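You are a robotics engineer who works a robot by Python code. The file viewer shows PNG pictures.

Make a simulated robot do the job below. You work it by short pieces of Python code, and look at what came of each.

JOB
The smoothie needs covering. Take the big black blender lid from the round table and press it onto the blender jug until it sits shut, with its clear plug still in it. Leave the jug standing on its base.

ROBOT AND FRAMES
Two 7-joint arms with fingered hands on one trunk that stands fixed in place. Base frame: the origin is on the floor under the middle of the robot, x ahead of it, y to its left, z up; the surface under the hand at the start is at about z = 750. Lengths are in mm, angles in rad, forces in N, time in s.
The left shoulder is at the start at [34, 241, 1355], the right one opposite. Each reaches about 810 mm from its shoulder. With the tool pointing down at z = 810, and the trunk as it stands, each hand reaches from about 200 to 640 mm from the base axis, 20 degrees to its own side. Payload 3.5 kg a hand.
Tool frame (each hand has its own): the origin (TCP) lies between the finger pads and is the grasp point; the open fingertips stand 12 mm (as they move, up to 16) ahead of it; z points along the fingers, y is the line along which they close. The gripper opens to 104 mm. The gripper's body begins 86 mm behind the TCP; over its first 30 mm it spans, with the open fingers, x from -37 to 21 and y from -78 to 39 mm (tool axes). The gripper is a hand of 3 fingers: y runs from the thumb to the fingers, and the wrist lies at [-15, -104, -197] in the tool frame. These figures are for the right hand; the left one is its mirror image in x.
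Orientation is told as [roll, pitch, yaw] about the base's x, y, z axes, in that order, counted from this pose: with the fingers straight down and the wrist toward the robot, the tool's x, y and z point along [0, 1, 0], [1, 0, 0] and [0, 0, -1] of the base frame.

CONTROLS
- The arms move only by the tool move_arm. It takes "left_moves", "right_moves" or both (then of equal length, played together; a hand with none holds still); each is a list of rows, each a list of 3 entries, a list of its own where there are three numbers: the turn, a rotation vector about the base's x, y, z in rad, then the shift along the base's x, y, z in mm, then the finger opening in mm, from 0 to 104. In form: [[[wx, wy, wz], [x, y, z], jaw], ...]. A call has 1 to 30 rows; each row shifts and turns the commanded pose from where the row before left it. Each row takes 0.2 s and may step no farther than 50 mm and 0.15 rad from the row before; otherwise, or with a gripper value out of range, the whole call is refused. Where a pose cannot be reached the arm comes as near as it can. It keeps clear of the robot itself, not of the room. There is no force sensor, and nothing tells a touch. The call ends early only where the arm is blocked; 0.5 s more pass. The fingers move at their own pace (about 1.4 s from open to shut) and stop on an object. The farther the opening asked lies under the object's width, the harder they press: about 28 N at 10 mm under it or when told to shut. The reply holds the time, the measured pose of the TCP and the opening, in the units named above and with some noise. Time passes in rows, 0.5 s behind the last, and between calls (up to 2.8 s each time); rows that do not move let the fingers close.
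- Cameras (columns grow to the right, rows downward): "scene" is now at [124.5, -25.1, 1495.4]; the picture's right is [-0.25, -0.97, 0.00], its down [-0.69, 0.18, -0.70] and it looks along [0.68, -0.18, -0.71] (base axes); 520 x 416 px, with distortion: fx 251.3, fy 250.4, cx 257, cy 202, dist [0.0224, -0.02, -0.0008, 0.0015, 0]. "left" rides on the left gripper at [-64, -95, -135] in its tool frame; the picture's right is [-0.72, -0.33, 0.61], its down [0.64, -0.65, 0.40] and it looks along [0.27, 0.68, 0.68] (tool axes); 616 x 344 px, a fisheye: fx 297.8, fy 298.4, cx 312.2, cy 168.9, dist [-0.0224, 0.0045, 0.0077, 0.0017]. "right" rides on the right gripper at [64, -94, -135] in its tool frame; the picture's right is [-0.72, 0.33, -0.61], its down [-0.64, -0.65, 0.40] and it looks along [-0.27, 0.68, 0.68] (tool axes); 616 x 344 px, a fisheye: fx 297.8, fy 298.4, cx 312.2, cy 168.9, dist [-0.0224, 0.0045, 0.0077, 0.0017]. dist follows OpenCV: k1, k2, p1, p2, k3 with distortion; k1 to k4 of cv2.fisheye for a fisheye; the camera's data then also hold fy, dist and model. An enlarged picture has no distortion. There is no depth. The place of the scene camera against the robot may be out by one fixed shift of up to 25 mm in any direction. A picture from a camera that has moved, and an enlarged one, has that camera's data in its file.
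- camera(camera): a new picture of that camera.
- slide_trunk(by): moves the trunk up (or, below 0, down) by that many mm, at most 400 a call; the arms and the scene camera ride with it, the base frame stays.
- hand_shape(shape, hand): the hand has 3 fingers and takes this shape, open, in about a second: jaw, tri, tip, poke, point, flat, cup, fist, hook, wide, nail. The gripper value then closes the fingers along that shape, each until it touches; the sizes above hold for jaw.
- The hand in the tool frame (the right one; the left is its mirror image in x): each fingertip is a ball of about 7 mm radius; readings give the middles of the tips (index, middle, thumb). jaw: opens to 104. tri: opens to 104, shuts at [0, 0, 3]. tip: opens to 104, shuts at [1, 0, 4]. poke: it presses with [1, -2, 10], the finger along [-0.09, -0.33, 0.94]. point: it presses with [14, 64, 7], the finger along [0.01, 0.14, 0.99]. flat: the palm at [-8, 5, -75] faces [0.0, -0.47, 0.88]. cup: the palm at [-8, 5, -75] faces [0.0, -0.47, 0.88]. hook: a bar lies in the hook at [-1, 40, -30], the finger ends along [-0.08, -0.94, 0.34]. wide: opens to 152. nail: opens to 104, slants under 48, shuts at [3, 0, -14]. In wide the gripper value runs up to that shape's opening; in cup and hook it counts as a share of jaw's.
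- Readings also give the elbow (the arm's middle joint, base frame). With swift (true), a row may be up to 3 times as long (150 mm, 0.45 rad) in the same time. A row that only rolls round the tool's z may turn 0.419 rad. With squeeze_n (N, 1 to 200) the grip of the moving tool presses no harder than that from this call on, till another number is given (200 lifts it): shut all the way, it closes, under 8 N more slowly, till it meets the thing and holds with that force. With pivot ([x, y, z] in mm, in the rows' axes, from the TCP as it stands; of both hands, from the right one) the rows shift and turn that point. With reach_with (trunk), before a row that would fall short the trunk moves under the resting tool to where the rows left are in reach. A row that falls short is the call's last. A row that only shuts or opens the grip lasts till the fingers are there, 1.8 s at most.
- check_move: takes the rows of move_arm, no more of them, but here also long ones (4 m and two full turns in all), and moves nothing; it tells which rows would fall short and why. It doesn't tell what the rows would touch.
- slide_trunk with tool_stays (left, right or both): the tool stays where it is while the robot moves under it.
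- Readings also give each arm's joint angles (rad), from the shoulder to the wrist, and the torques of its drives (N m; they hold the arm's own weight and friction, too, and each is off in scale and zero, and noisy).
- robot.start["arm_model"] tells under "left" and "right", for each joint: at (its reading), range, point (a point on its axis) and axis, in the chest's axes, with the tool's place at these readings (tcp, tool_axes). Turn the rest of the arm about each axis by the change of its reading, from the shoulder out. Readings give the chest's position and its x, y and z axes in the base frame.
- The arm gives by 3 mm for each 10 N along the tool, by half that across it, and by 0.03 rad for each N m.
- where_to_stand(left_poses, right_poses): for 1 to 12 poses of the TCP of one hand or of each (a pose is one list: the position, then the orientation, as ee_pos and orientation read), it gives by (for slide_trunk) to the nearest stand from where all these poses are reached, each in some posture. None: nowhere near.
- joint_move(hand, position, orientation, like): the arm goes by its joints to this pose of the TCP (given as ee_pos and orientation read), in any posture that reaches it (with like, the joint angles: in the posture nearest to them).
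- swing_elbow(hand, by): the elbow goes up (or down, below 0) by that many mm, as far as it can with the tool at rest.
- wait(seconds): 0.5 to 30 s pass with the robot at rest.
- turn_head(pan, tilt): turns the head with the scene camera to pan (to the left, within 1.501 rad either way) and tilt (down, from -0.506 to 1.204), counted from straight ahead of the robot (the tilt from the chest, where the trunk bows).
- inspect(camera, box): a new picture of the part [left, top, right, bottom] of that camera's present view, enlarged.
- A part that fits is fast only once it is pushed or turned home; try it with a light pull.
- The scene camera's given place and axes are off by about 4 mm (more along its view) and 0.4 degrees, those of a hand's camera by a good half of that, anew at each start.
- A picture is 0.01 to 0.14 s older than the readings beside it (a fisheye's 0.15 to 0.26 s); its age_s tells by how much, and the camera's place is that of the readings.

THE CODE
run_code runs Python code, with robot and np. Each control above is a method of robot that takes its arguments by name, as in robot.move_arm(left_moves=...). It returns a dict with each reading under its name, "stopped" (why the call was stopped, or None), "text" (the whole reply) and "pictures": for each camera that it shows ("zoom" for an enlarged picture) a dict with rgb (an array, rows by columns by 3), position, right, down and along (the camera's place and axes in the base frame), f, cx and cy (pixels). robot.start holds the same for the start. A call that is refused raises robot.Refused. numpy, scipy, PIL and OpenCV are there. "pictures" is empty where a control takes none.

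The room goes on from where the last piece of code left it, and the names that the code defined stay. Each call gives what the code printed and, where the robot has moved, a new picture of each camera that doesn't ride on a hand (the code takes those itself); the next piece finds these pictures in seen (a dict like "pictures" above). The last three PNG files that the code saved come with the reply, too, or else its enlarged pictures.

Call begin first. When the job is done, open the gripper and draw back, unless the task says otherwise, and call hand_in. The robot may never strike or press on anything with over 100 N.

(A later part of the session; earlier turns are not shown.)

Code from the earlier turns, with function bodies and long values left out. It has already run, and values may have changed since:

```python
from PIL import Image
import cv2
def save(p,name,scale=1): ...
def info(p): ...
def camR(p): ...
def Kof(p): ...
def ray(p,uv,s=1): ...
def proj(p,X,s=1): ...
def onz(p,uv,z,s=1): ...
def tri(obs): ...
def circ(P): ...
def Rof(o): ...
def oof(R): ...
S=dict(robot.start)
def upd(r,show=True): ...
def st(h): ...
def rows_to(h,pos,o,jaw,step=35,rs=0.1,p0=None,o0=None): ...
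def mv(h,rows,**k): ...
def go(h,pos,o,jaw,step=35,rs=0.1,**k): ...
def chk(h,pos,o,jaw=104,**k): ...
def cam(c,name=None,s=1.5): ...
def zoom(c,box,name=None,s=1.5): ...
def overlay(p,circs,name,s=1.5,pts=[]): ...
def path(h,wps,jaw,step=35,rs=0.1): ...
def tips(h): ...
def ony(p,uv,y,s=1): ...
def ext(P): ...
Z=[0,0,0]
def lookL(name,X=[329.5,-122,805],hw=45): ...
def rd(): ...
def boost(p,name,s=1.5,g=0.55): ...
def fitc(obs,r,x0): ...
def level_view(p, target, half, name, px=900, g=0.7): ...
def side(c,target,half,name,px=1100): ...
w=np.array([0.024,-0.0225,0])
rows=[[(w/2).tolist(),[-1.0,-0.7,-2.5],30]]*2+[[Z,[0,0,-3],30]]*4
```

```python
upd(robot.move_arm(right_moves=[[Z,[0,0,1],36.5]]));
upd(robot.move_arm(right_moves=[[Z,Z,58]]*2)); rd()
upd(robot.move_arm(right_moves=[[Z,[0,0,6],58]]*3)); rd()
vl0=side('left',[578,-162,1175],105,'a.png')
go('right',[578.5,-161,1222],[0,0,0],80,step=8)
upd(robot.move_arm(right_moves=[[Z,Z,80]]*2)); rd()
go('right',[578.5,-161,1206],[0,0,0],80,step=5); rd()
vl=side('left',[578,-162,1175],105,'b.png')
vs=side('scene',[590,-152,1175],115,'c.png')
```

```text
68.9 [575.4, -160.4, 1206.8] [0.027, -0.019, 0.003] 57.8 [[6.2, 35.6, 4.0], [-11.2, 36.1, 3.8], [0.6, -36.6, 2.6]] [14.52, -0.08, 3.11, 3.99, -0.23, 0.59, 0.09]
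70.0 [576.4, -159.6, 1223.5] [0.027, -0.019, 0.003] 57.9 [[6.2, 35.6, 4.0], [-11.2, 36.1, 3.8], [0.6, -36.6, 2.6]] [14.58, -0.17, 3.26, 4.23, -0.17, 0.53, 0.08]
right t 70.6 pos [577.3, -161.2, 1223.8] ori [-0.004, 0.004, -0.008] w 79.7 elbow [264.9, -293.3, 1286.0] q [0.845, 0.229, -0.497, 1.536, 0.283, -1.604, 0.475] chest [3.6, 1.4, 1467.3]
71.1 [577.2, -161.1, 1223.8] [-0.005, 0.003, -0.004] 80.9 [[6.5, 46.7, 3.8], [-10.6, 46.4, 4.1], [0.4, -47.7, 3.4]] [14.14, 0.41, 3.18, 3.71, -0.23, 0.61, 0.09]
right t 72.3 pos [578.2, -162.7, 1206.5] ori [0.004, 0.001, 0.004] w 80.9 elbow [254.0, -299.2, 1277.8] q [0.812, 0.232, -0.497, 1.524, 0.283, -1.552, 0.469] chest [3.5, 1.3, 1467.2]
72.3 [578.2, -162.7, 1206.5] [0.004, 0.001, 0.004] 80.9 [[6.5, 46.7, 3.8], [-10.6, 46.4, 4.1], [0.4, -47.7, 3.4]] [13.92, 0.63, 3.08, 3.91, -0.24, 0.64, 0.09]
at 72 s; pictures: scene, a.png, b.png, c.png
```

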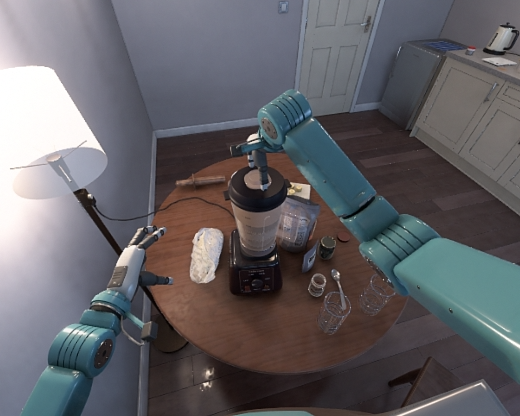

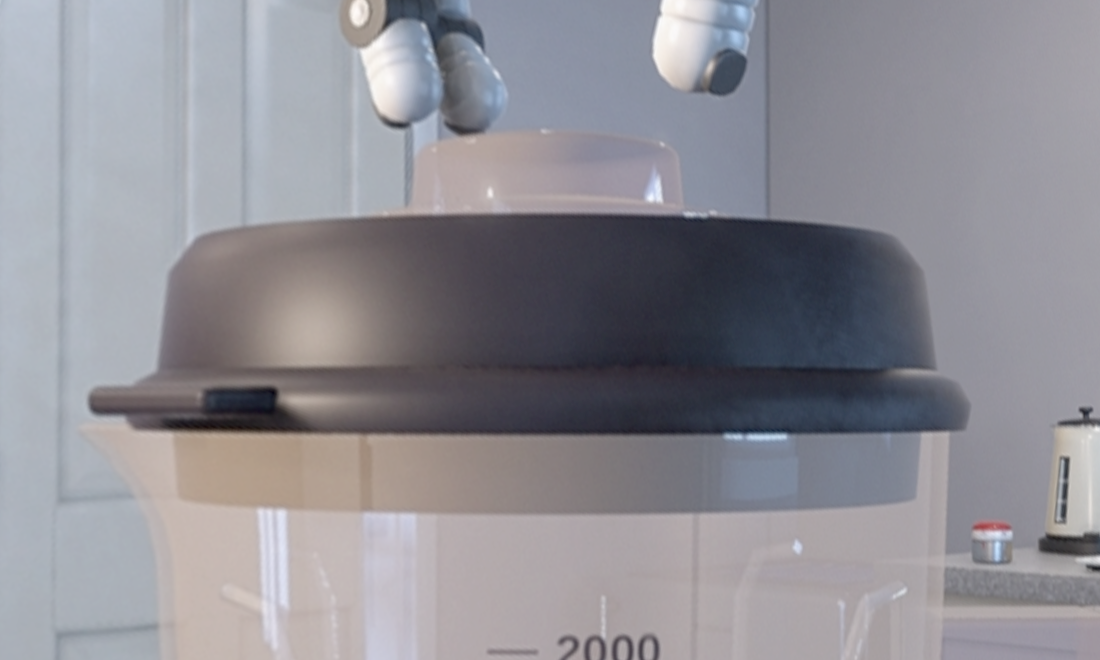

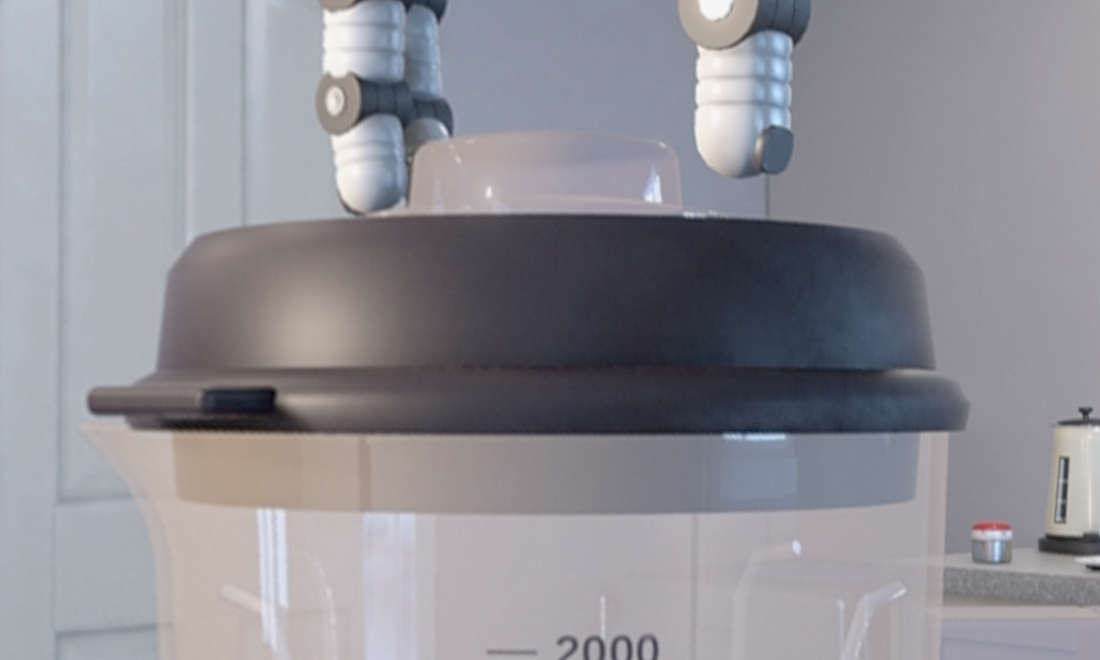

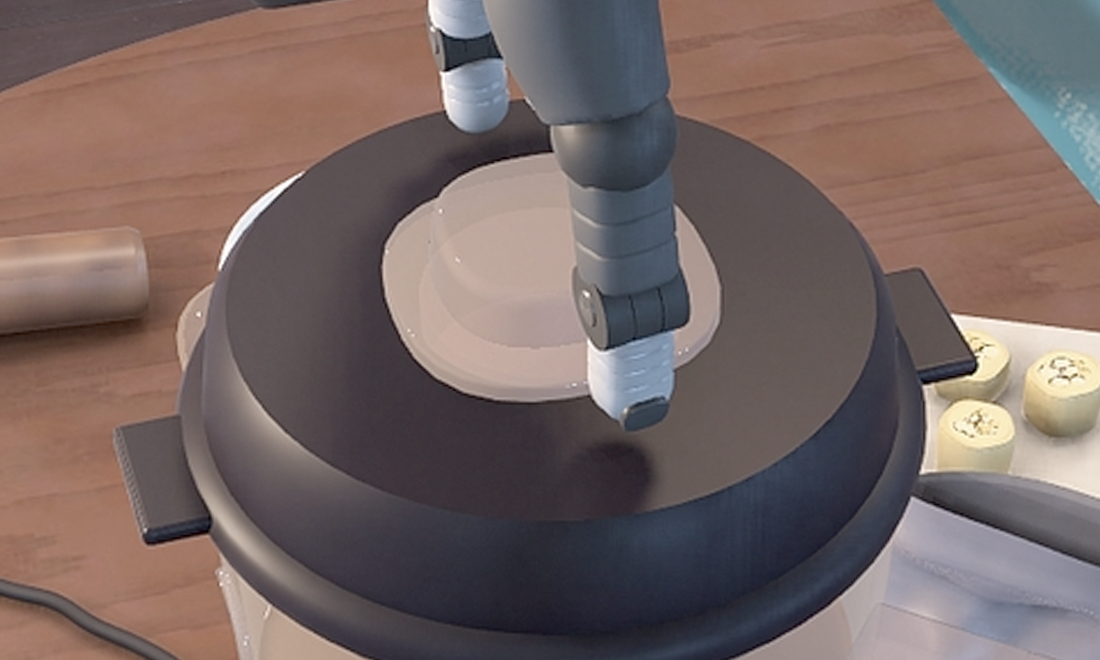

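```python
zc=1206.0; tq0=np.array(S['right_joint torques'])
for i in range(9):
    r=upd(robot.move_arm(right_moves=[[Z,[0,0,-3],80]])); zc-=3
    give=S['right_ee_pos'][2]-zc; dt=np.array(S['right_joint torques'])-tq0
    print(zc,S['right_ee_pos'],S['right_orientation'],'give',round(give,1),'F~',round(give/0.3),'Ftq',round(-dt[0]/0.55),S['right_width'],S['right_fingertips'])
    if r.get('stopped') or give>12.5 or -dt[0]/0.55>48: break
upd(robot.wait(seconds=1)); rd()
vl=side('left',[578,-162,1175],105,'b.png')
vs=side('scene',[590,-152,1175],115,'c.png')
```

```text
1203.0 [578.8, -162.6, 1202.6] [0.004, 0.001, 0.003] give -0.4 F~ -1 Ftq 0 80.9 [[6.5, 46.7, 3.8], [-10.6, 46.4, 4.1], [0.4, -47.7, 3.4]]
1200.0 [578.0, -162.5, 1200.8] [0.004, -0.001, 0.004] give 0.8 F~ 3 Ftq -1 80.9 [[6.5, 46.7, 3.8], [-10.6, 46.4, 4.1], [0.4, -47.7, 3.4]]
1197.0 [579.4, -161.2, 1198.8] [0.004, -0.004, 0.004] give 1.8 F~ 6 Ftq 4 80.5 [[6.5, 46.7, 3.8], [-11.1, 45.8, 3.7], [0.4, -47.7, 3.4]]
1194.0 [579.6, -161.0, 1198.7] [0.005, -0.008, 0.002] give 4.7 F~ 16 Ftq 8 80.5 [[6.5, 46.7, 3.8], [-11.1, 45.8, 3.7], [0.4, -47.7, 3.4]]
1191.0 [579.8, -160.9, 1198.6] [0.004, -0.015, 0.004] give 7.6 F~ 25 Ftq 12 80.2 [[6.5, 46.7, 3.8], [-11.1, 45.8, 3.7], [0.4, -47.7, 3.4]]
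1188.0 [579.7, -161.0, 1198.3] [0.002, -0.011, 0.001] give 10.3 F~ 34 Ftq 16 79.1 [[6.5, 46.7, 3.8], [-11.5, 45.9, 2.6], [0.4, -47.7, 3.4]]
1185.0 [581.1, -162.1, 1198.3] [0.003, -0.012, 0.001] give 13.3 F~ 44 Ftq 21 78.4 [[6.5, 46.7, 3.8], [-10.8, 47.5, 3.0], [0.4, -47.7, 3.4]]
77.1 [580.6, -162.3, 1200.4] [0.005, -0.014, 0.003] 82.9 [[6.5, 46.7, 3.8], [-11.2, 47.4, 3.8], [0.4, -47.7, 3.4]] [1.83, 0.31, -0.88, -2.33, 0.76, -1.17, -0.04]
at 77 s; pictures: scene, b.png, c.png
```

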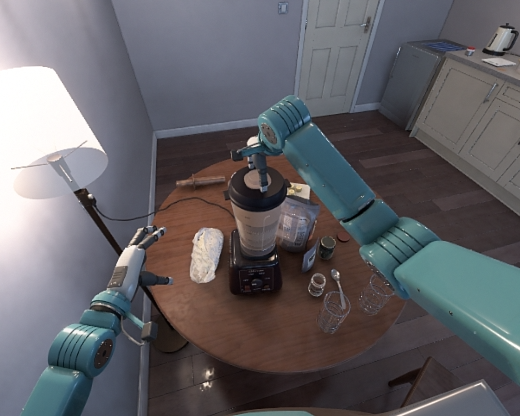

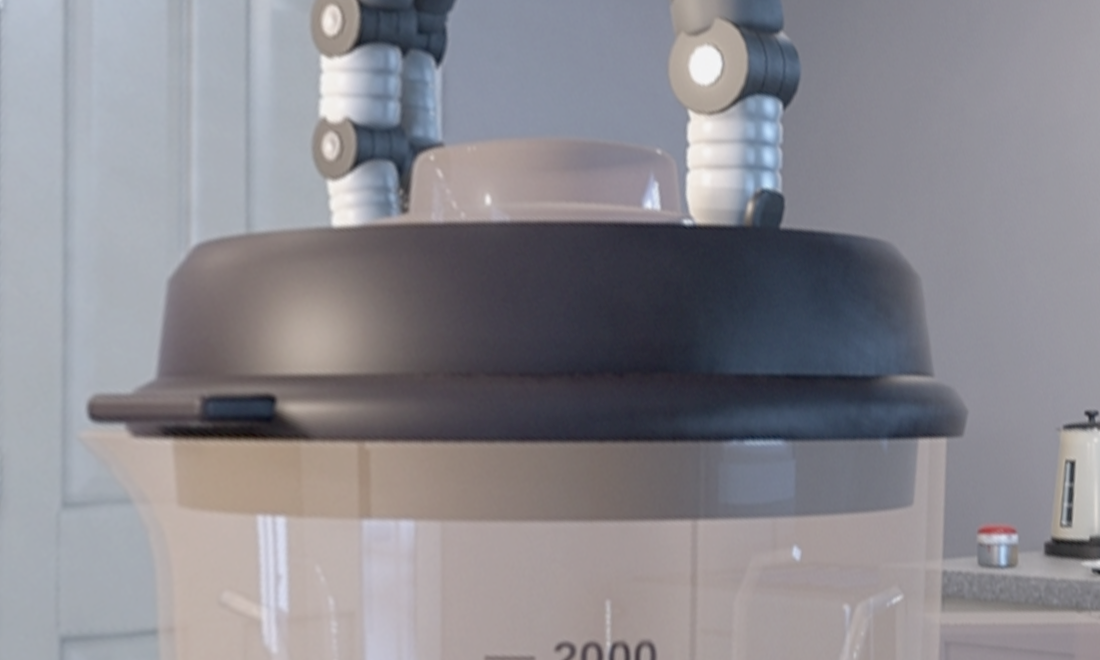

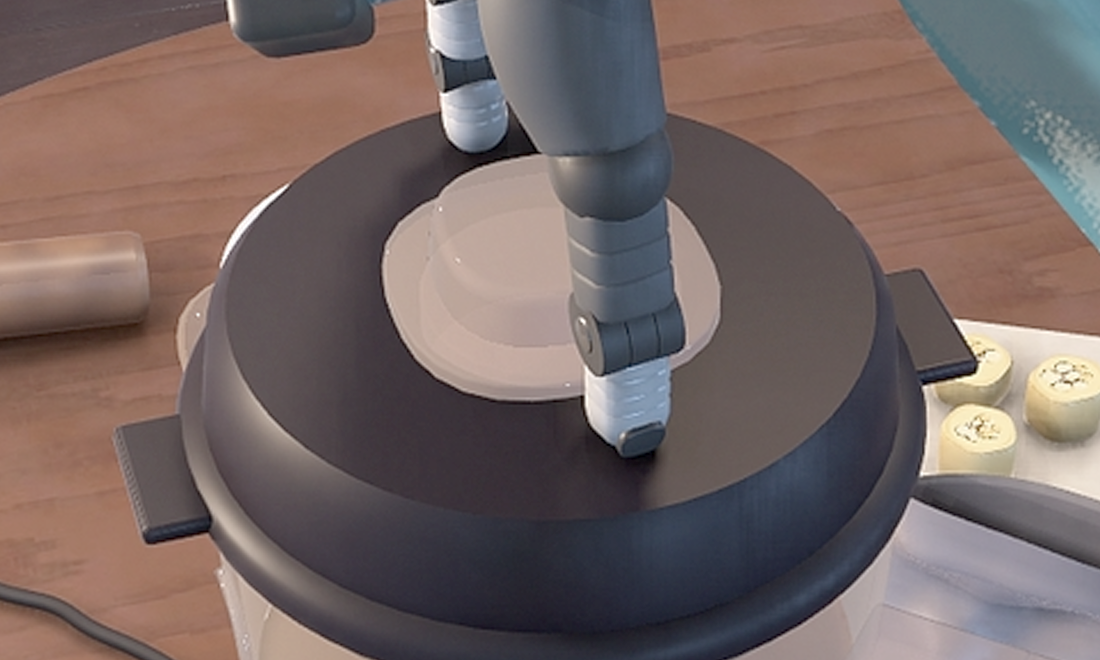

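```python
for i in range(3):
    r=upd(robot.move_arm(right_moves=[[Z,[0,0,-2.5],80]])); zc-=2.5
    give=S['right_ee_pos'][2]-zc; dt=np.array(S['right_joint torques'])-tq0
    print(zc,S['right_ee_pos'],S['right_orientation'],'give',round(give,1),'F~',round(give/0.3),'Ftq',round(-dt[0]/0.55),dt.round(1),S['right_width'])
    if r.get('stopped') or give>19: break
upd(robot.wait(seconds=0.7)); rd()
vl=side('left',[578,-162,1175],105,'a.png')
upd(robot.move_arm(right_moves=[[Z,[0,0,6],80]]*8)); rd()
vl1=side('left',[578,-162,1175],105,'b.png')
vz=side('left',[578-0.68*68,-162-0.73*68,1152],30,'c.png')
```

```text
1182.5 [581.4, -160.9, 1197.8] [0.009, -0.011, 0.003] give 15.3 F~ 51 Ftq 26 [-14.4   0.5  -4.4  -6.5   0.9  -2.2  -0.2] 82.0
1180.0 [581.9, -160.8, 1197.6] [0.009, -0.011, 0.003] give 17.6 F~ 59 Ftq 30 [-16.6   0.3  -5.6  -8.    1.1  -2.8  -0.2] 81.1
1177.5 [582.2, -161.4, 1197.8] [0.008, -0.016, 0.004] give 20.3 F~ 68 Ftq 34 [-18.8   0.8  -6.6  -8.2   1.3  -2.9  -0.2] 78.1
79.9 [581.9, -161.5, 1197.9] [0.005, -0.012, 0.001] 80.7 [[5.9, 45.1, 4.6], [-10.9, 45.8, 2.7], [-0.7, -49.5, 3.0]] [-4.66, 0.2, -3.27, -4.89, 1.34, -2.44, -0.22]
81.9 [579.3, -162.9, 1225.2] [0.001, -0.002, 0.003] 82.6 [[6.1, 46.3, 3.3], [-10.7, 47.3, 4.0], [-0.2, -48.5, 2.8]] [15.17, -0.07, 3.25, 4.02, -0.2, 0.51, 0.08]
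at 82 s; pictures: scene, a.png, b.png, c.png
```

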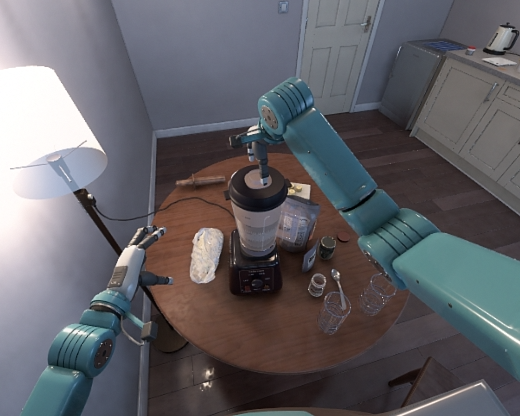

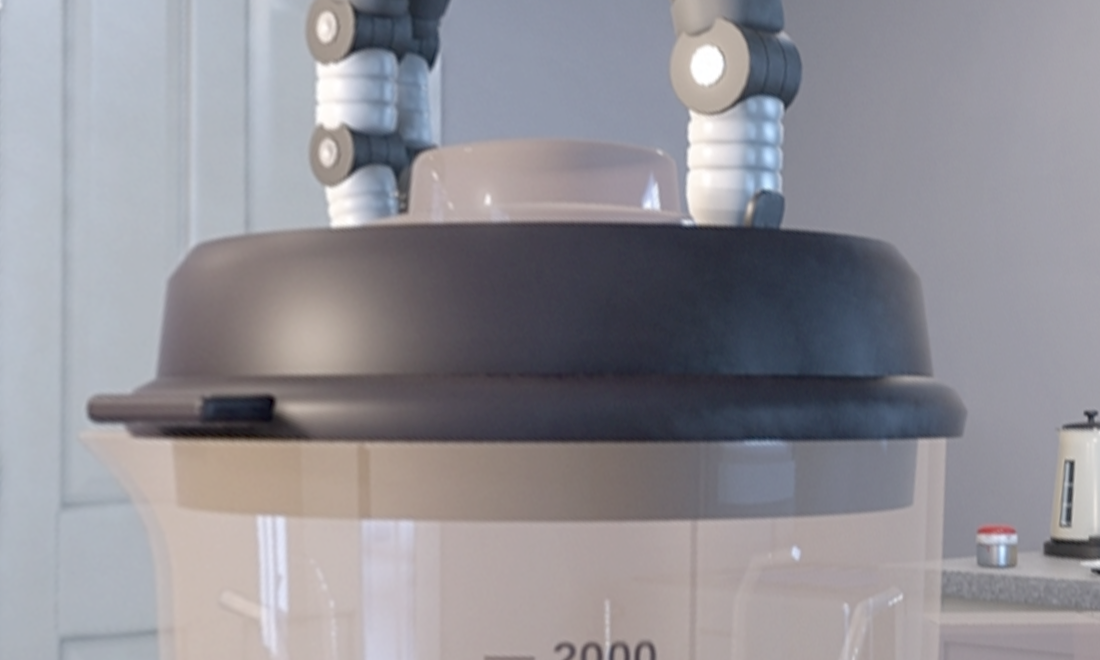

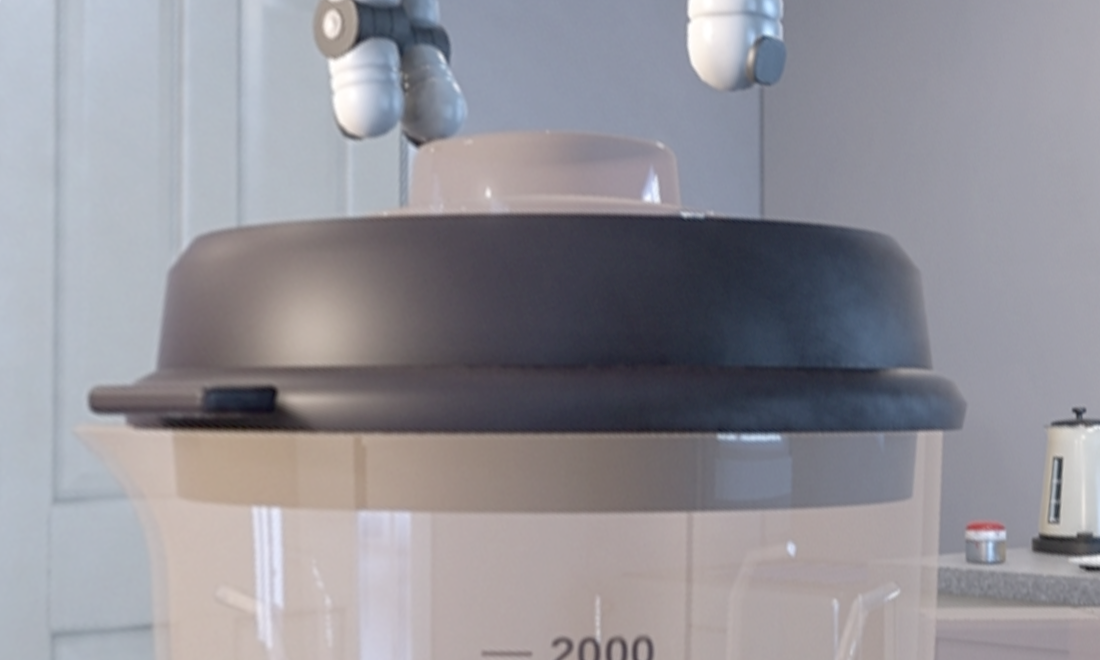

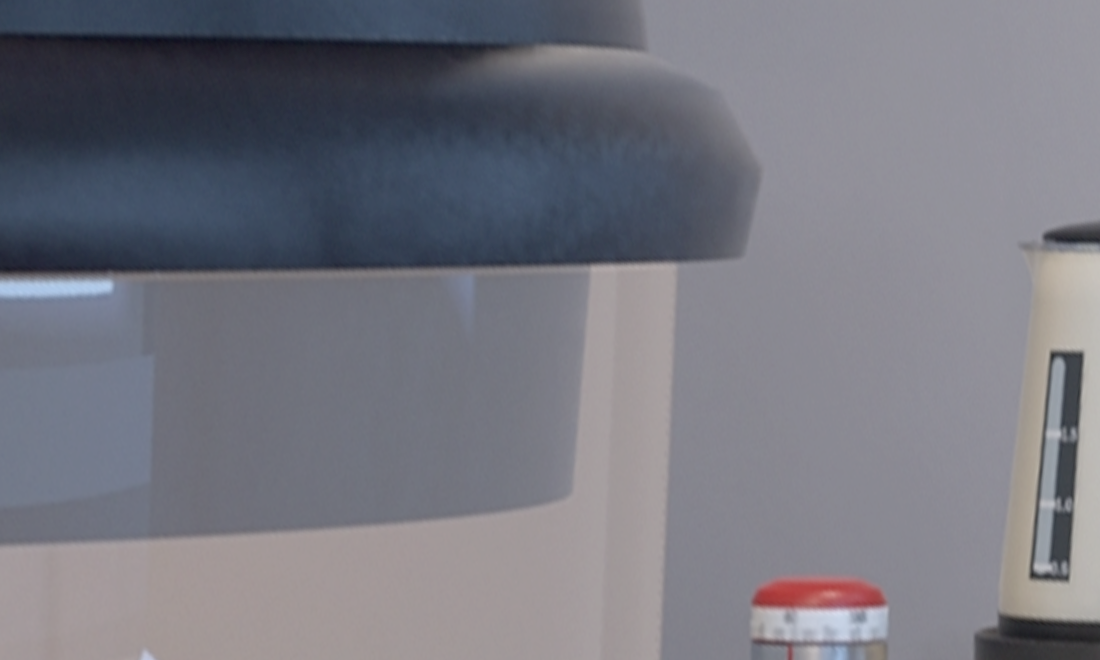

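```python
upd(robot.move_arm(right_moves=[[Z,Z,56]]*2))
go('right',[578.5,-160,1206],[0,0,0],56,step=6); rd()
upd(robot.move_arm(right_moves=[[Z,Z,32]]*2,squeeze_n=7)); upd(robot.wait(seconds=0.7)); rd()
va=side('left',[578,-162,1175],105,'a.png')
upd(robot.move_arm(right_moves=[[Z,[0,0,1.3],32]]*3)); upd(robot.wait(seconds=0.5)); rd()
vb=side('left',[578,-162,1175],105,'b.png')
```

```text
right t 84.8 pos [579.6, -158.2, 1205.2] ori [0.001, -0.002, 0.003] w 55.9 elbow [255.7, -295.0, 1277.8] q [0.808, 0.223, -0.497, 1.525, 0.271, -1.553, 0.471] chest [3.8, 0.4, 1466.8]
84.8 [579.6, -158.2, 1205.2] [0.001, -0.002, 0.003] 55.9 [[6.0, 34.7, 4.5], [-11.2, 34.7, 4.9], [-0.2, -36.3, 3.4]] [14.27, 0.78, 3.23, 4.13, -0.29, 0.61, 0.11]
86.4 [577.8, -159.2, 1205.7] [0.001, -0.002, 0.003] 40.0 [[6.6, 27.5, 3.7], [-10.7, 27.0, 3.7], [0.1, -28.7, 2.8]] [15.2, 0.46, 3.49, 3.81, -0.55, 1.06, 0.11]
87.6 [577.1, -159.1, 1206.7] [0.001, 0.0, 0.003] 39.6 [[6.6, 27.5, 3.7], [-10.1, 26.1, 2.5], [0.1, -28.7, 2.8]] [17.59, 0.48, 3.87, 4.95, -0.79, 1.44, 0.13]
at 88 s; pictures: scene, a.png, b.png
```

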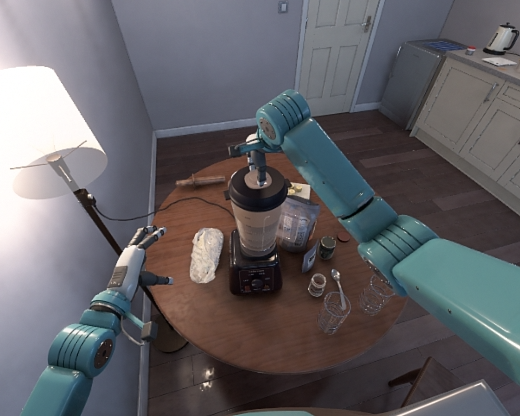

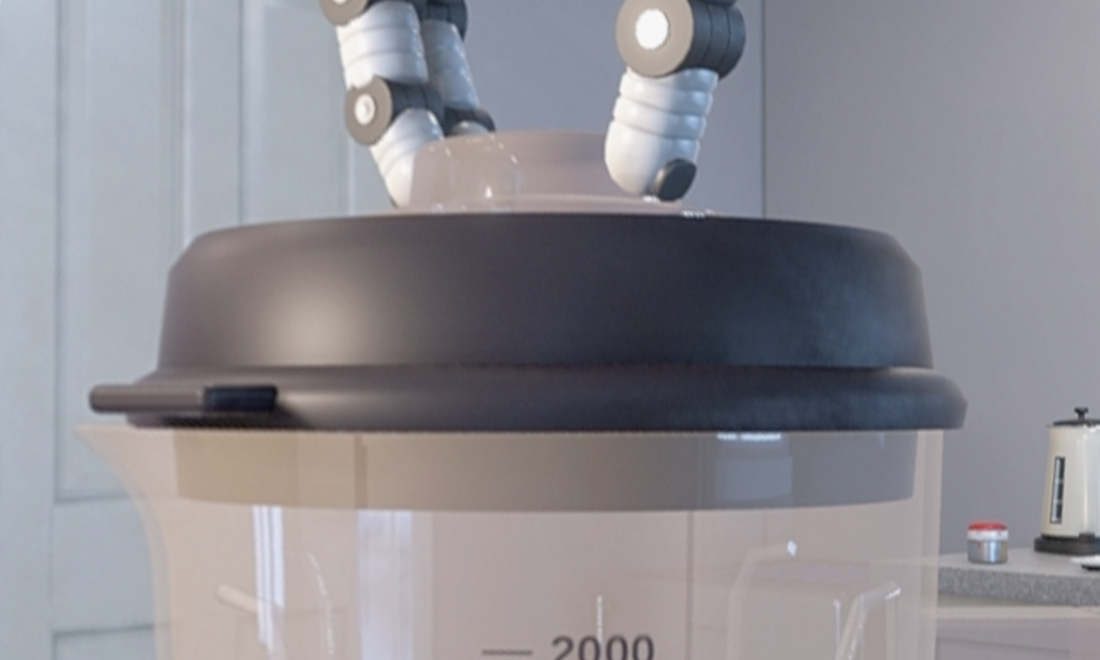

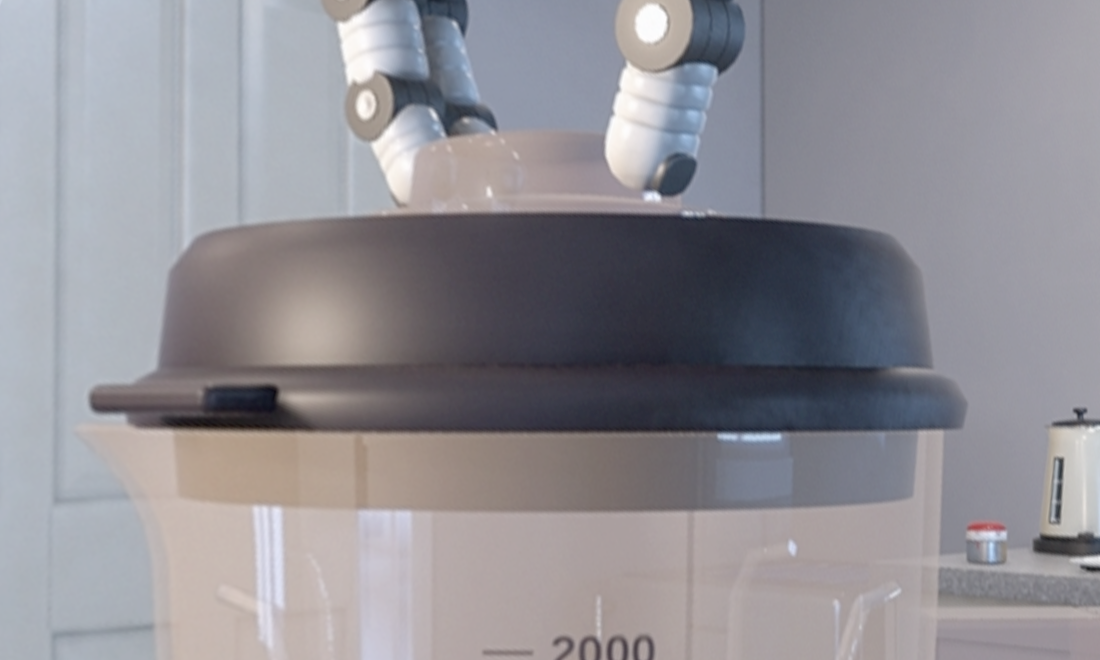

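```python
upd(robot.move_arm(right_moves=[[Z,[0,0,-1.5],32]]*2))
upd(robot.move_arm(right_moves=[[Z,Z,60]]*2,squeeze_n=200)); rd()
upd(robot.move_arm(right_moves=[[Z,[0,0,6],60]]*2))
upd(robot.move_arm(right_moves=[[Z,Z,80]]*2)); rd()
go('right',[578,-161,1204],[0,0,0],80,step=5)
upd(robot.move_arm(right_moves=[[Z,[0,0,-3],80]]*6)); rd()
upd(robot.move_arm(right_moves=[[Z,[0,0,8],80]]*5+[[Z,[0,0,20],80]]*3)); rd()
chk('right',[480,-350,1320],[0,0,0],104)
go('right',[480,-350,1320],[0,0,0],104,step=25)
upd(robot.wait(seconds=2))
vl2=side('left',[578,-162,1175],105,'a.png')
pr=cam('right'); c=proj(pr,[578,-162,1120])[0]; zoom('right',[c[0]-100,max(0,c[1]-85),c[0]+100,max(0,c[1]-85)+200],'b.png')
c=proj(cam('scene'),[590,-152,1000])[0]; zoom('scene',[c[0]-100,c[1]-85,c[0]+100,c[1]+85],'c.png',2)
```

```text
89.8 [579.1, -159.8, 1206.7] [0.001, -0.002, 0.003] 59.8 [[5.8, 37.2, 4.2], [-10.5, 36.9, 2.9], [-0.2, -38.2, 2.8]] [14.21, 0.22, 3.16, 3.9, -0.22, 0.58, 0.13]
91.5 [579.0, -159.1, 1218.6] [0.001, -0.002, 0.003] 80.6 [[6.4, 45.9, 4.4], [-11.8, 47.3, 3.9], [-0.2, -47.9, 3.1]] [14.4, 0.3, 3.05, 3.73, -0.24, 0.55, 0.13]
right t 92.5 pos [577.4, -161.5, 1204.3] ori [0.002, -0.004, -0.004] w 80.6 elbow [253.7, -293.0, 1273.4] q [0.799, 0.227, -0.494, 1.534, 0.265, -1.555, 0.476] chest [3.5, -0.0, 1466.5]
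94.1 [577.9, -161.3, 1198.8] [0.003, -0.008, -0.011] 78.5 [[5.4, 46.4, 4.0], [-11.1, 46.0, 3.5], [0.3, -48.5, 3.1]] [2.34, 0.45, -0.89, -1.11, 0.68, -0.9, -0.08]
96.1 [576.2, -160.4, 1286.0] [0.001, -0.001, -0.005] 79.4 [[5.4, 46.4, 4.0], [-10.2, 46.0, 4.3], [-0.1, -48.2, 2.7]] [15.36, -0.49, 2.96, 3.24, -0.25, 0.54, 0.07]
every row is in reach
right fingertips at the last pose, as now bent (base frame): [[529.0, -344.0, 1316.0], [529.0, -361.0, 1316.0], [434.0, -350.0, 1317.0]]
right t 98.5 pos [481.6, -351.2, 1321.2] ori [-0.003, -0.001, 0.002] w 99.2 elbow [189.1, -452.0, 1328.5] q [0.757, 0.798, -0.188, 1.929, 0.824, -1.784, 0.387] chest [4.4, 0.7, 1466.7]
at 100 s; pictures: scene, a.png, b.png, c.png
```

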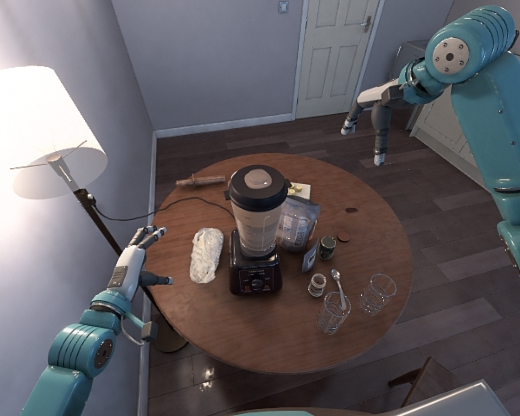

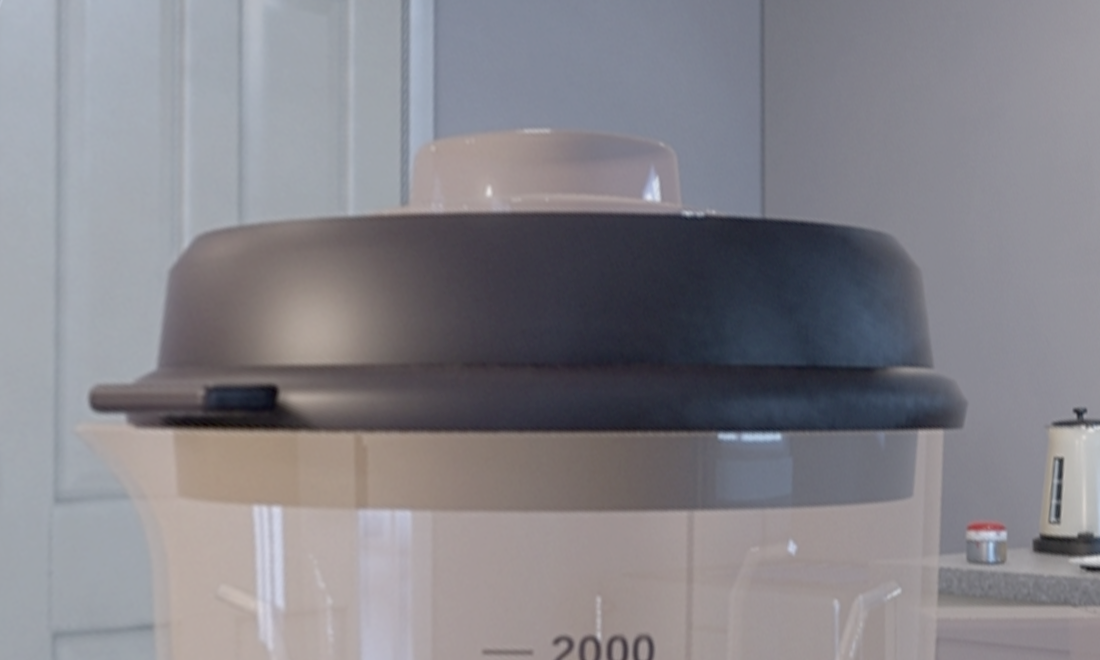

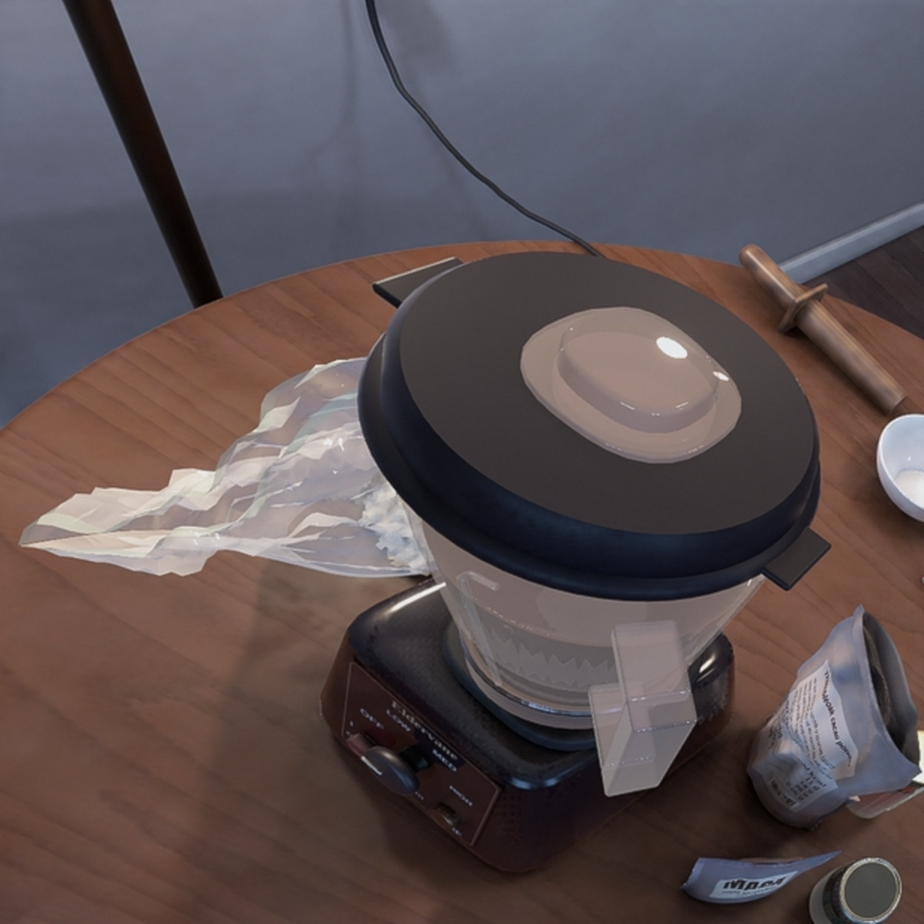

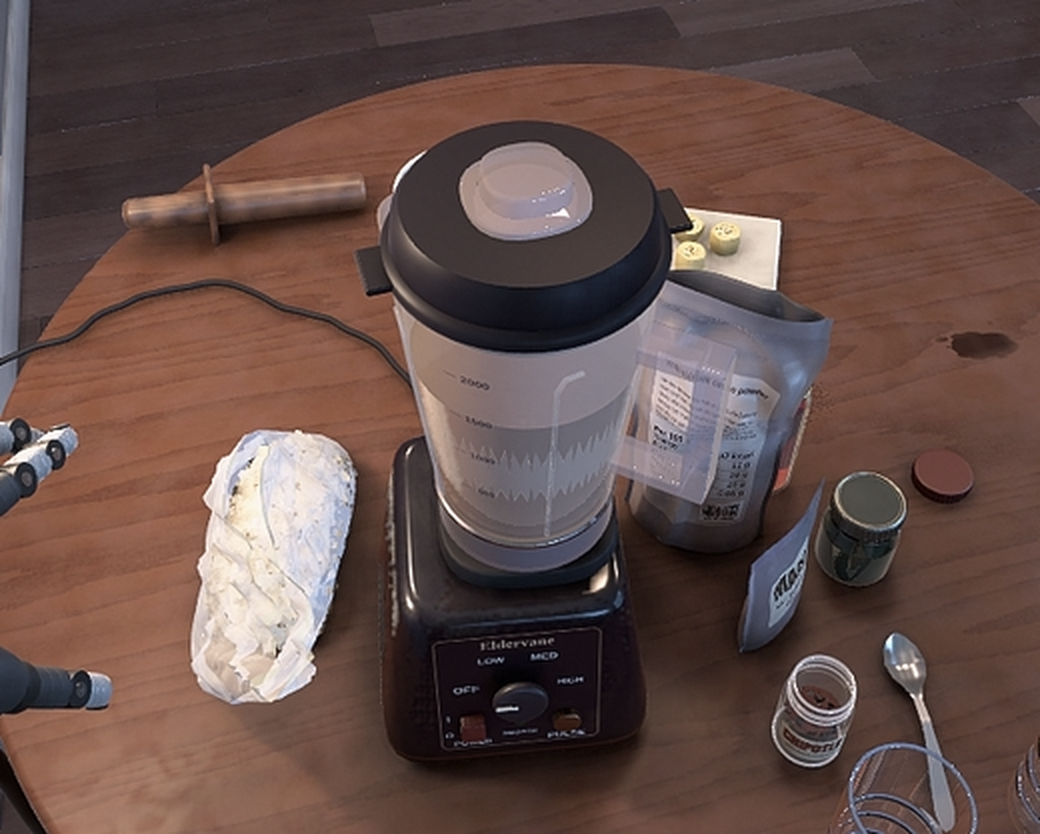

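Request:
hand_in()

```text
Handed in.
```

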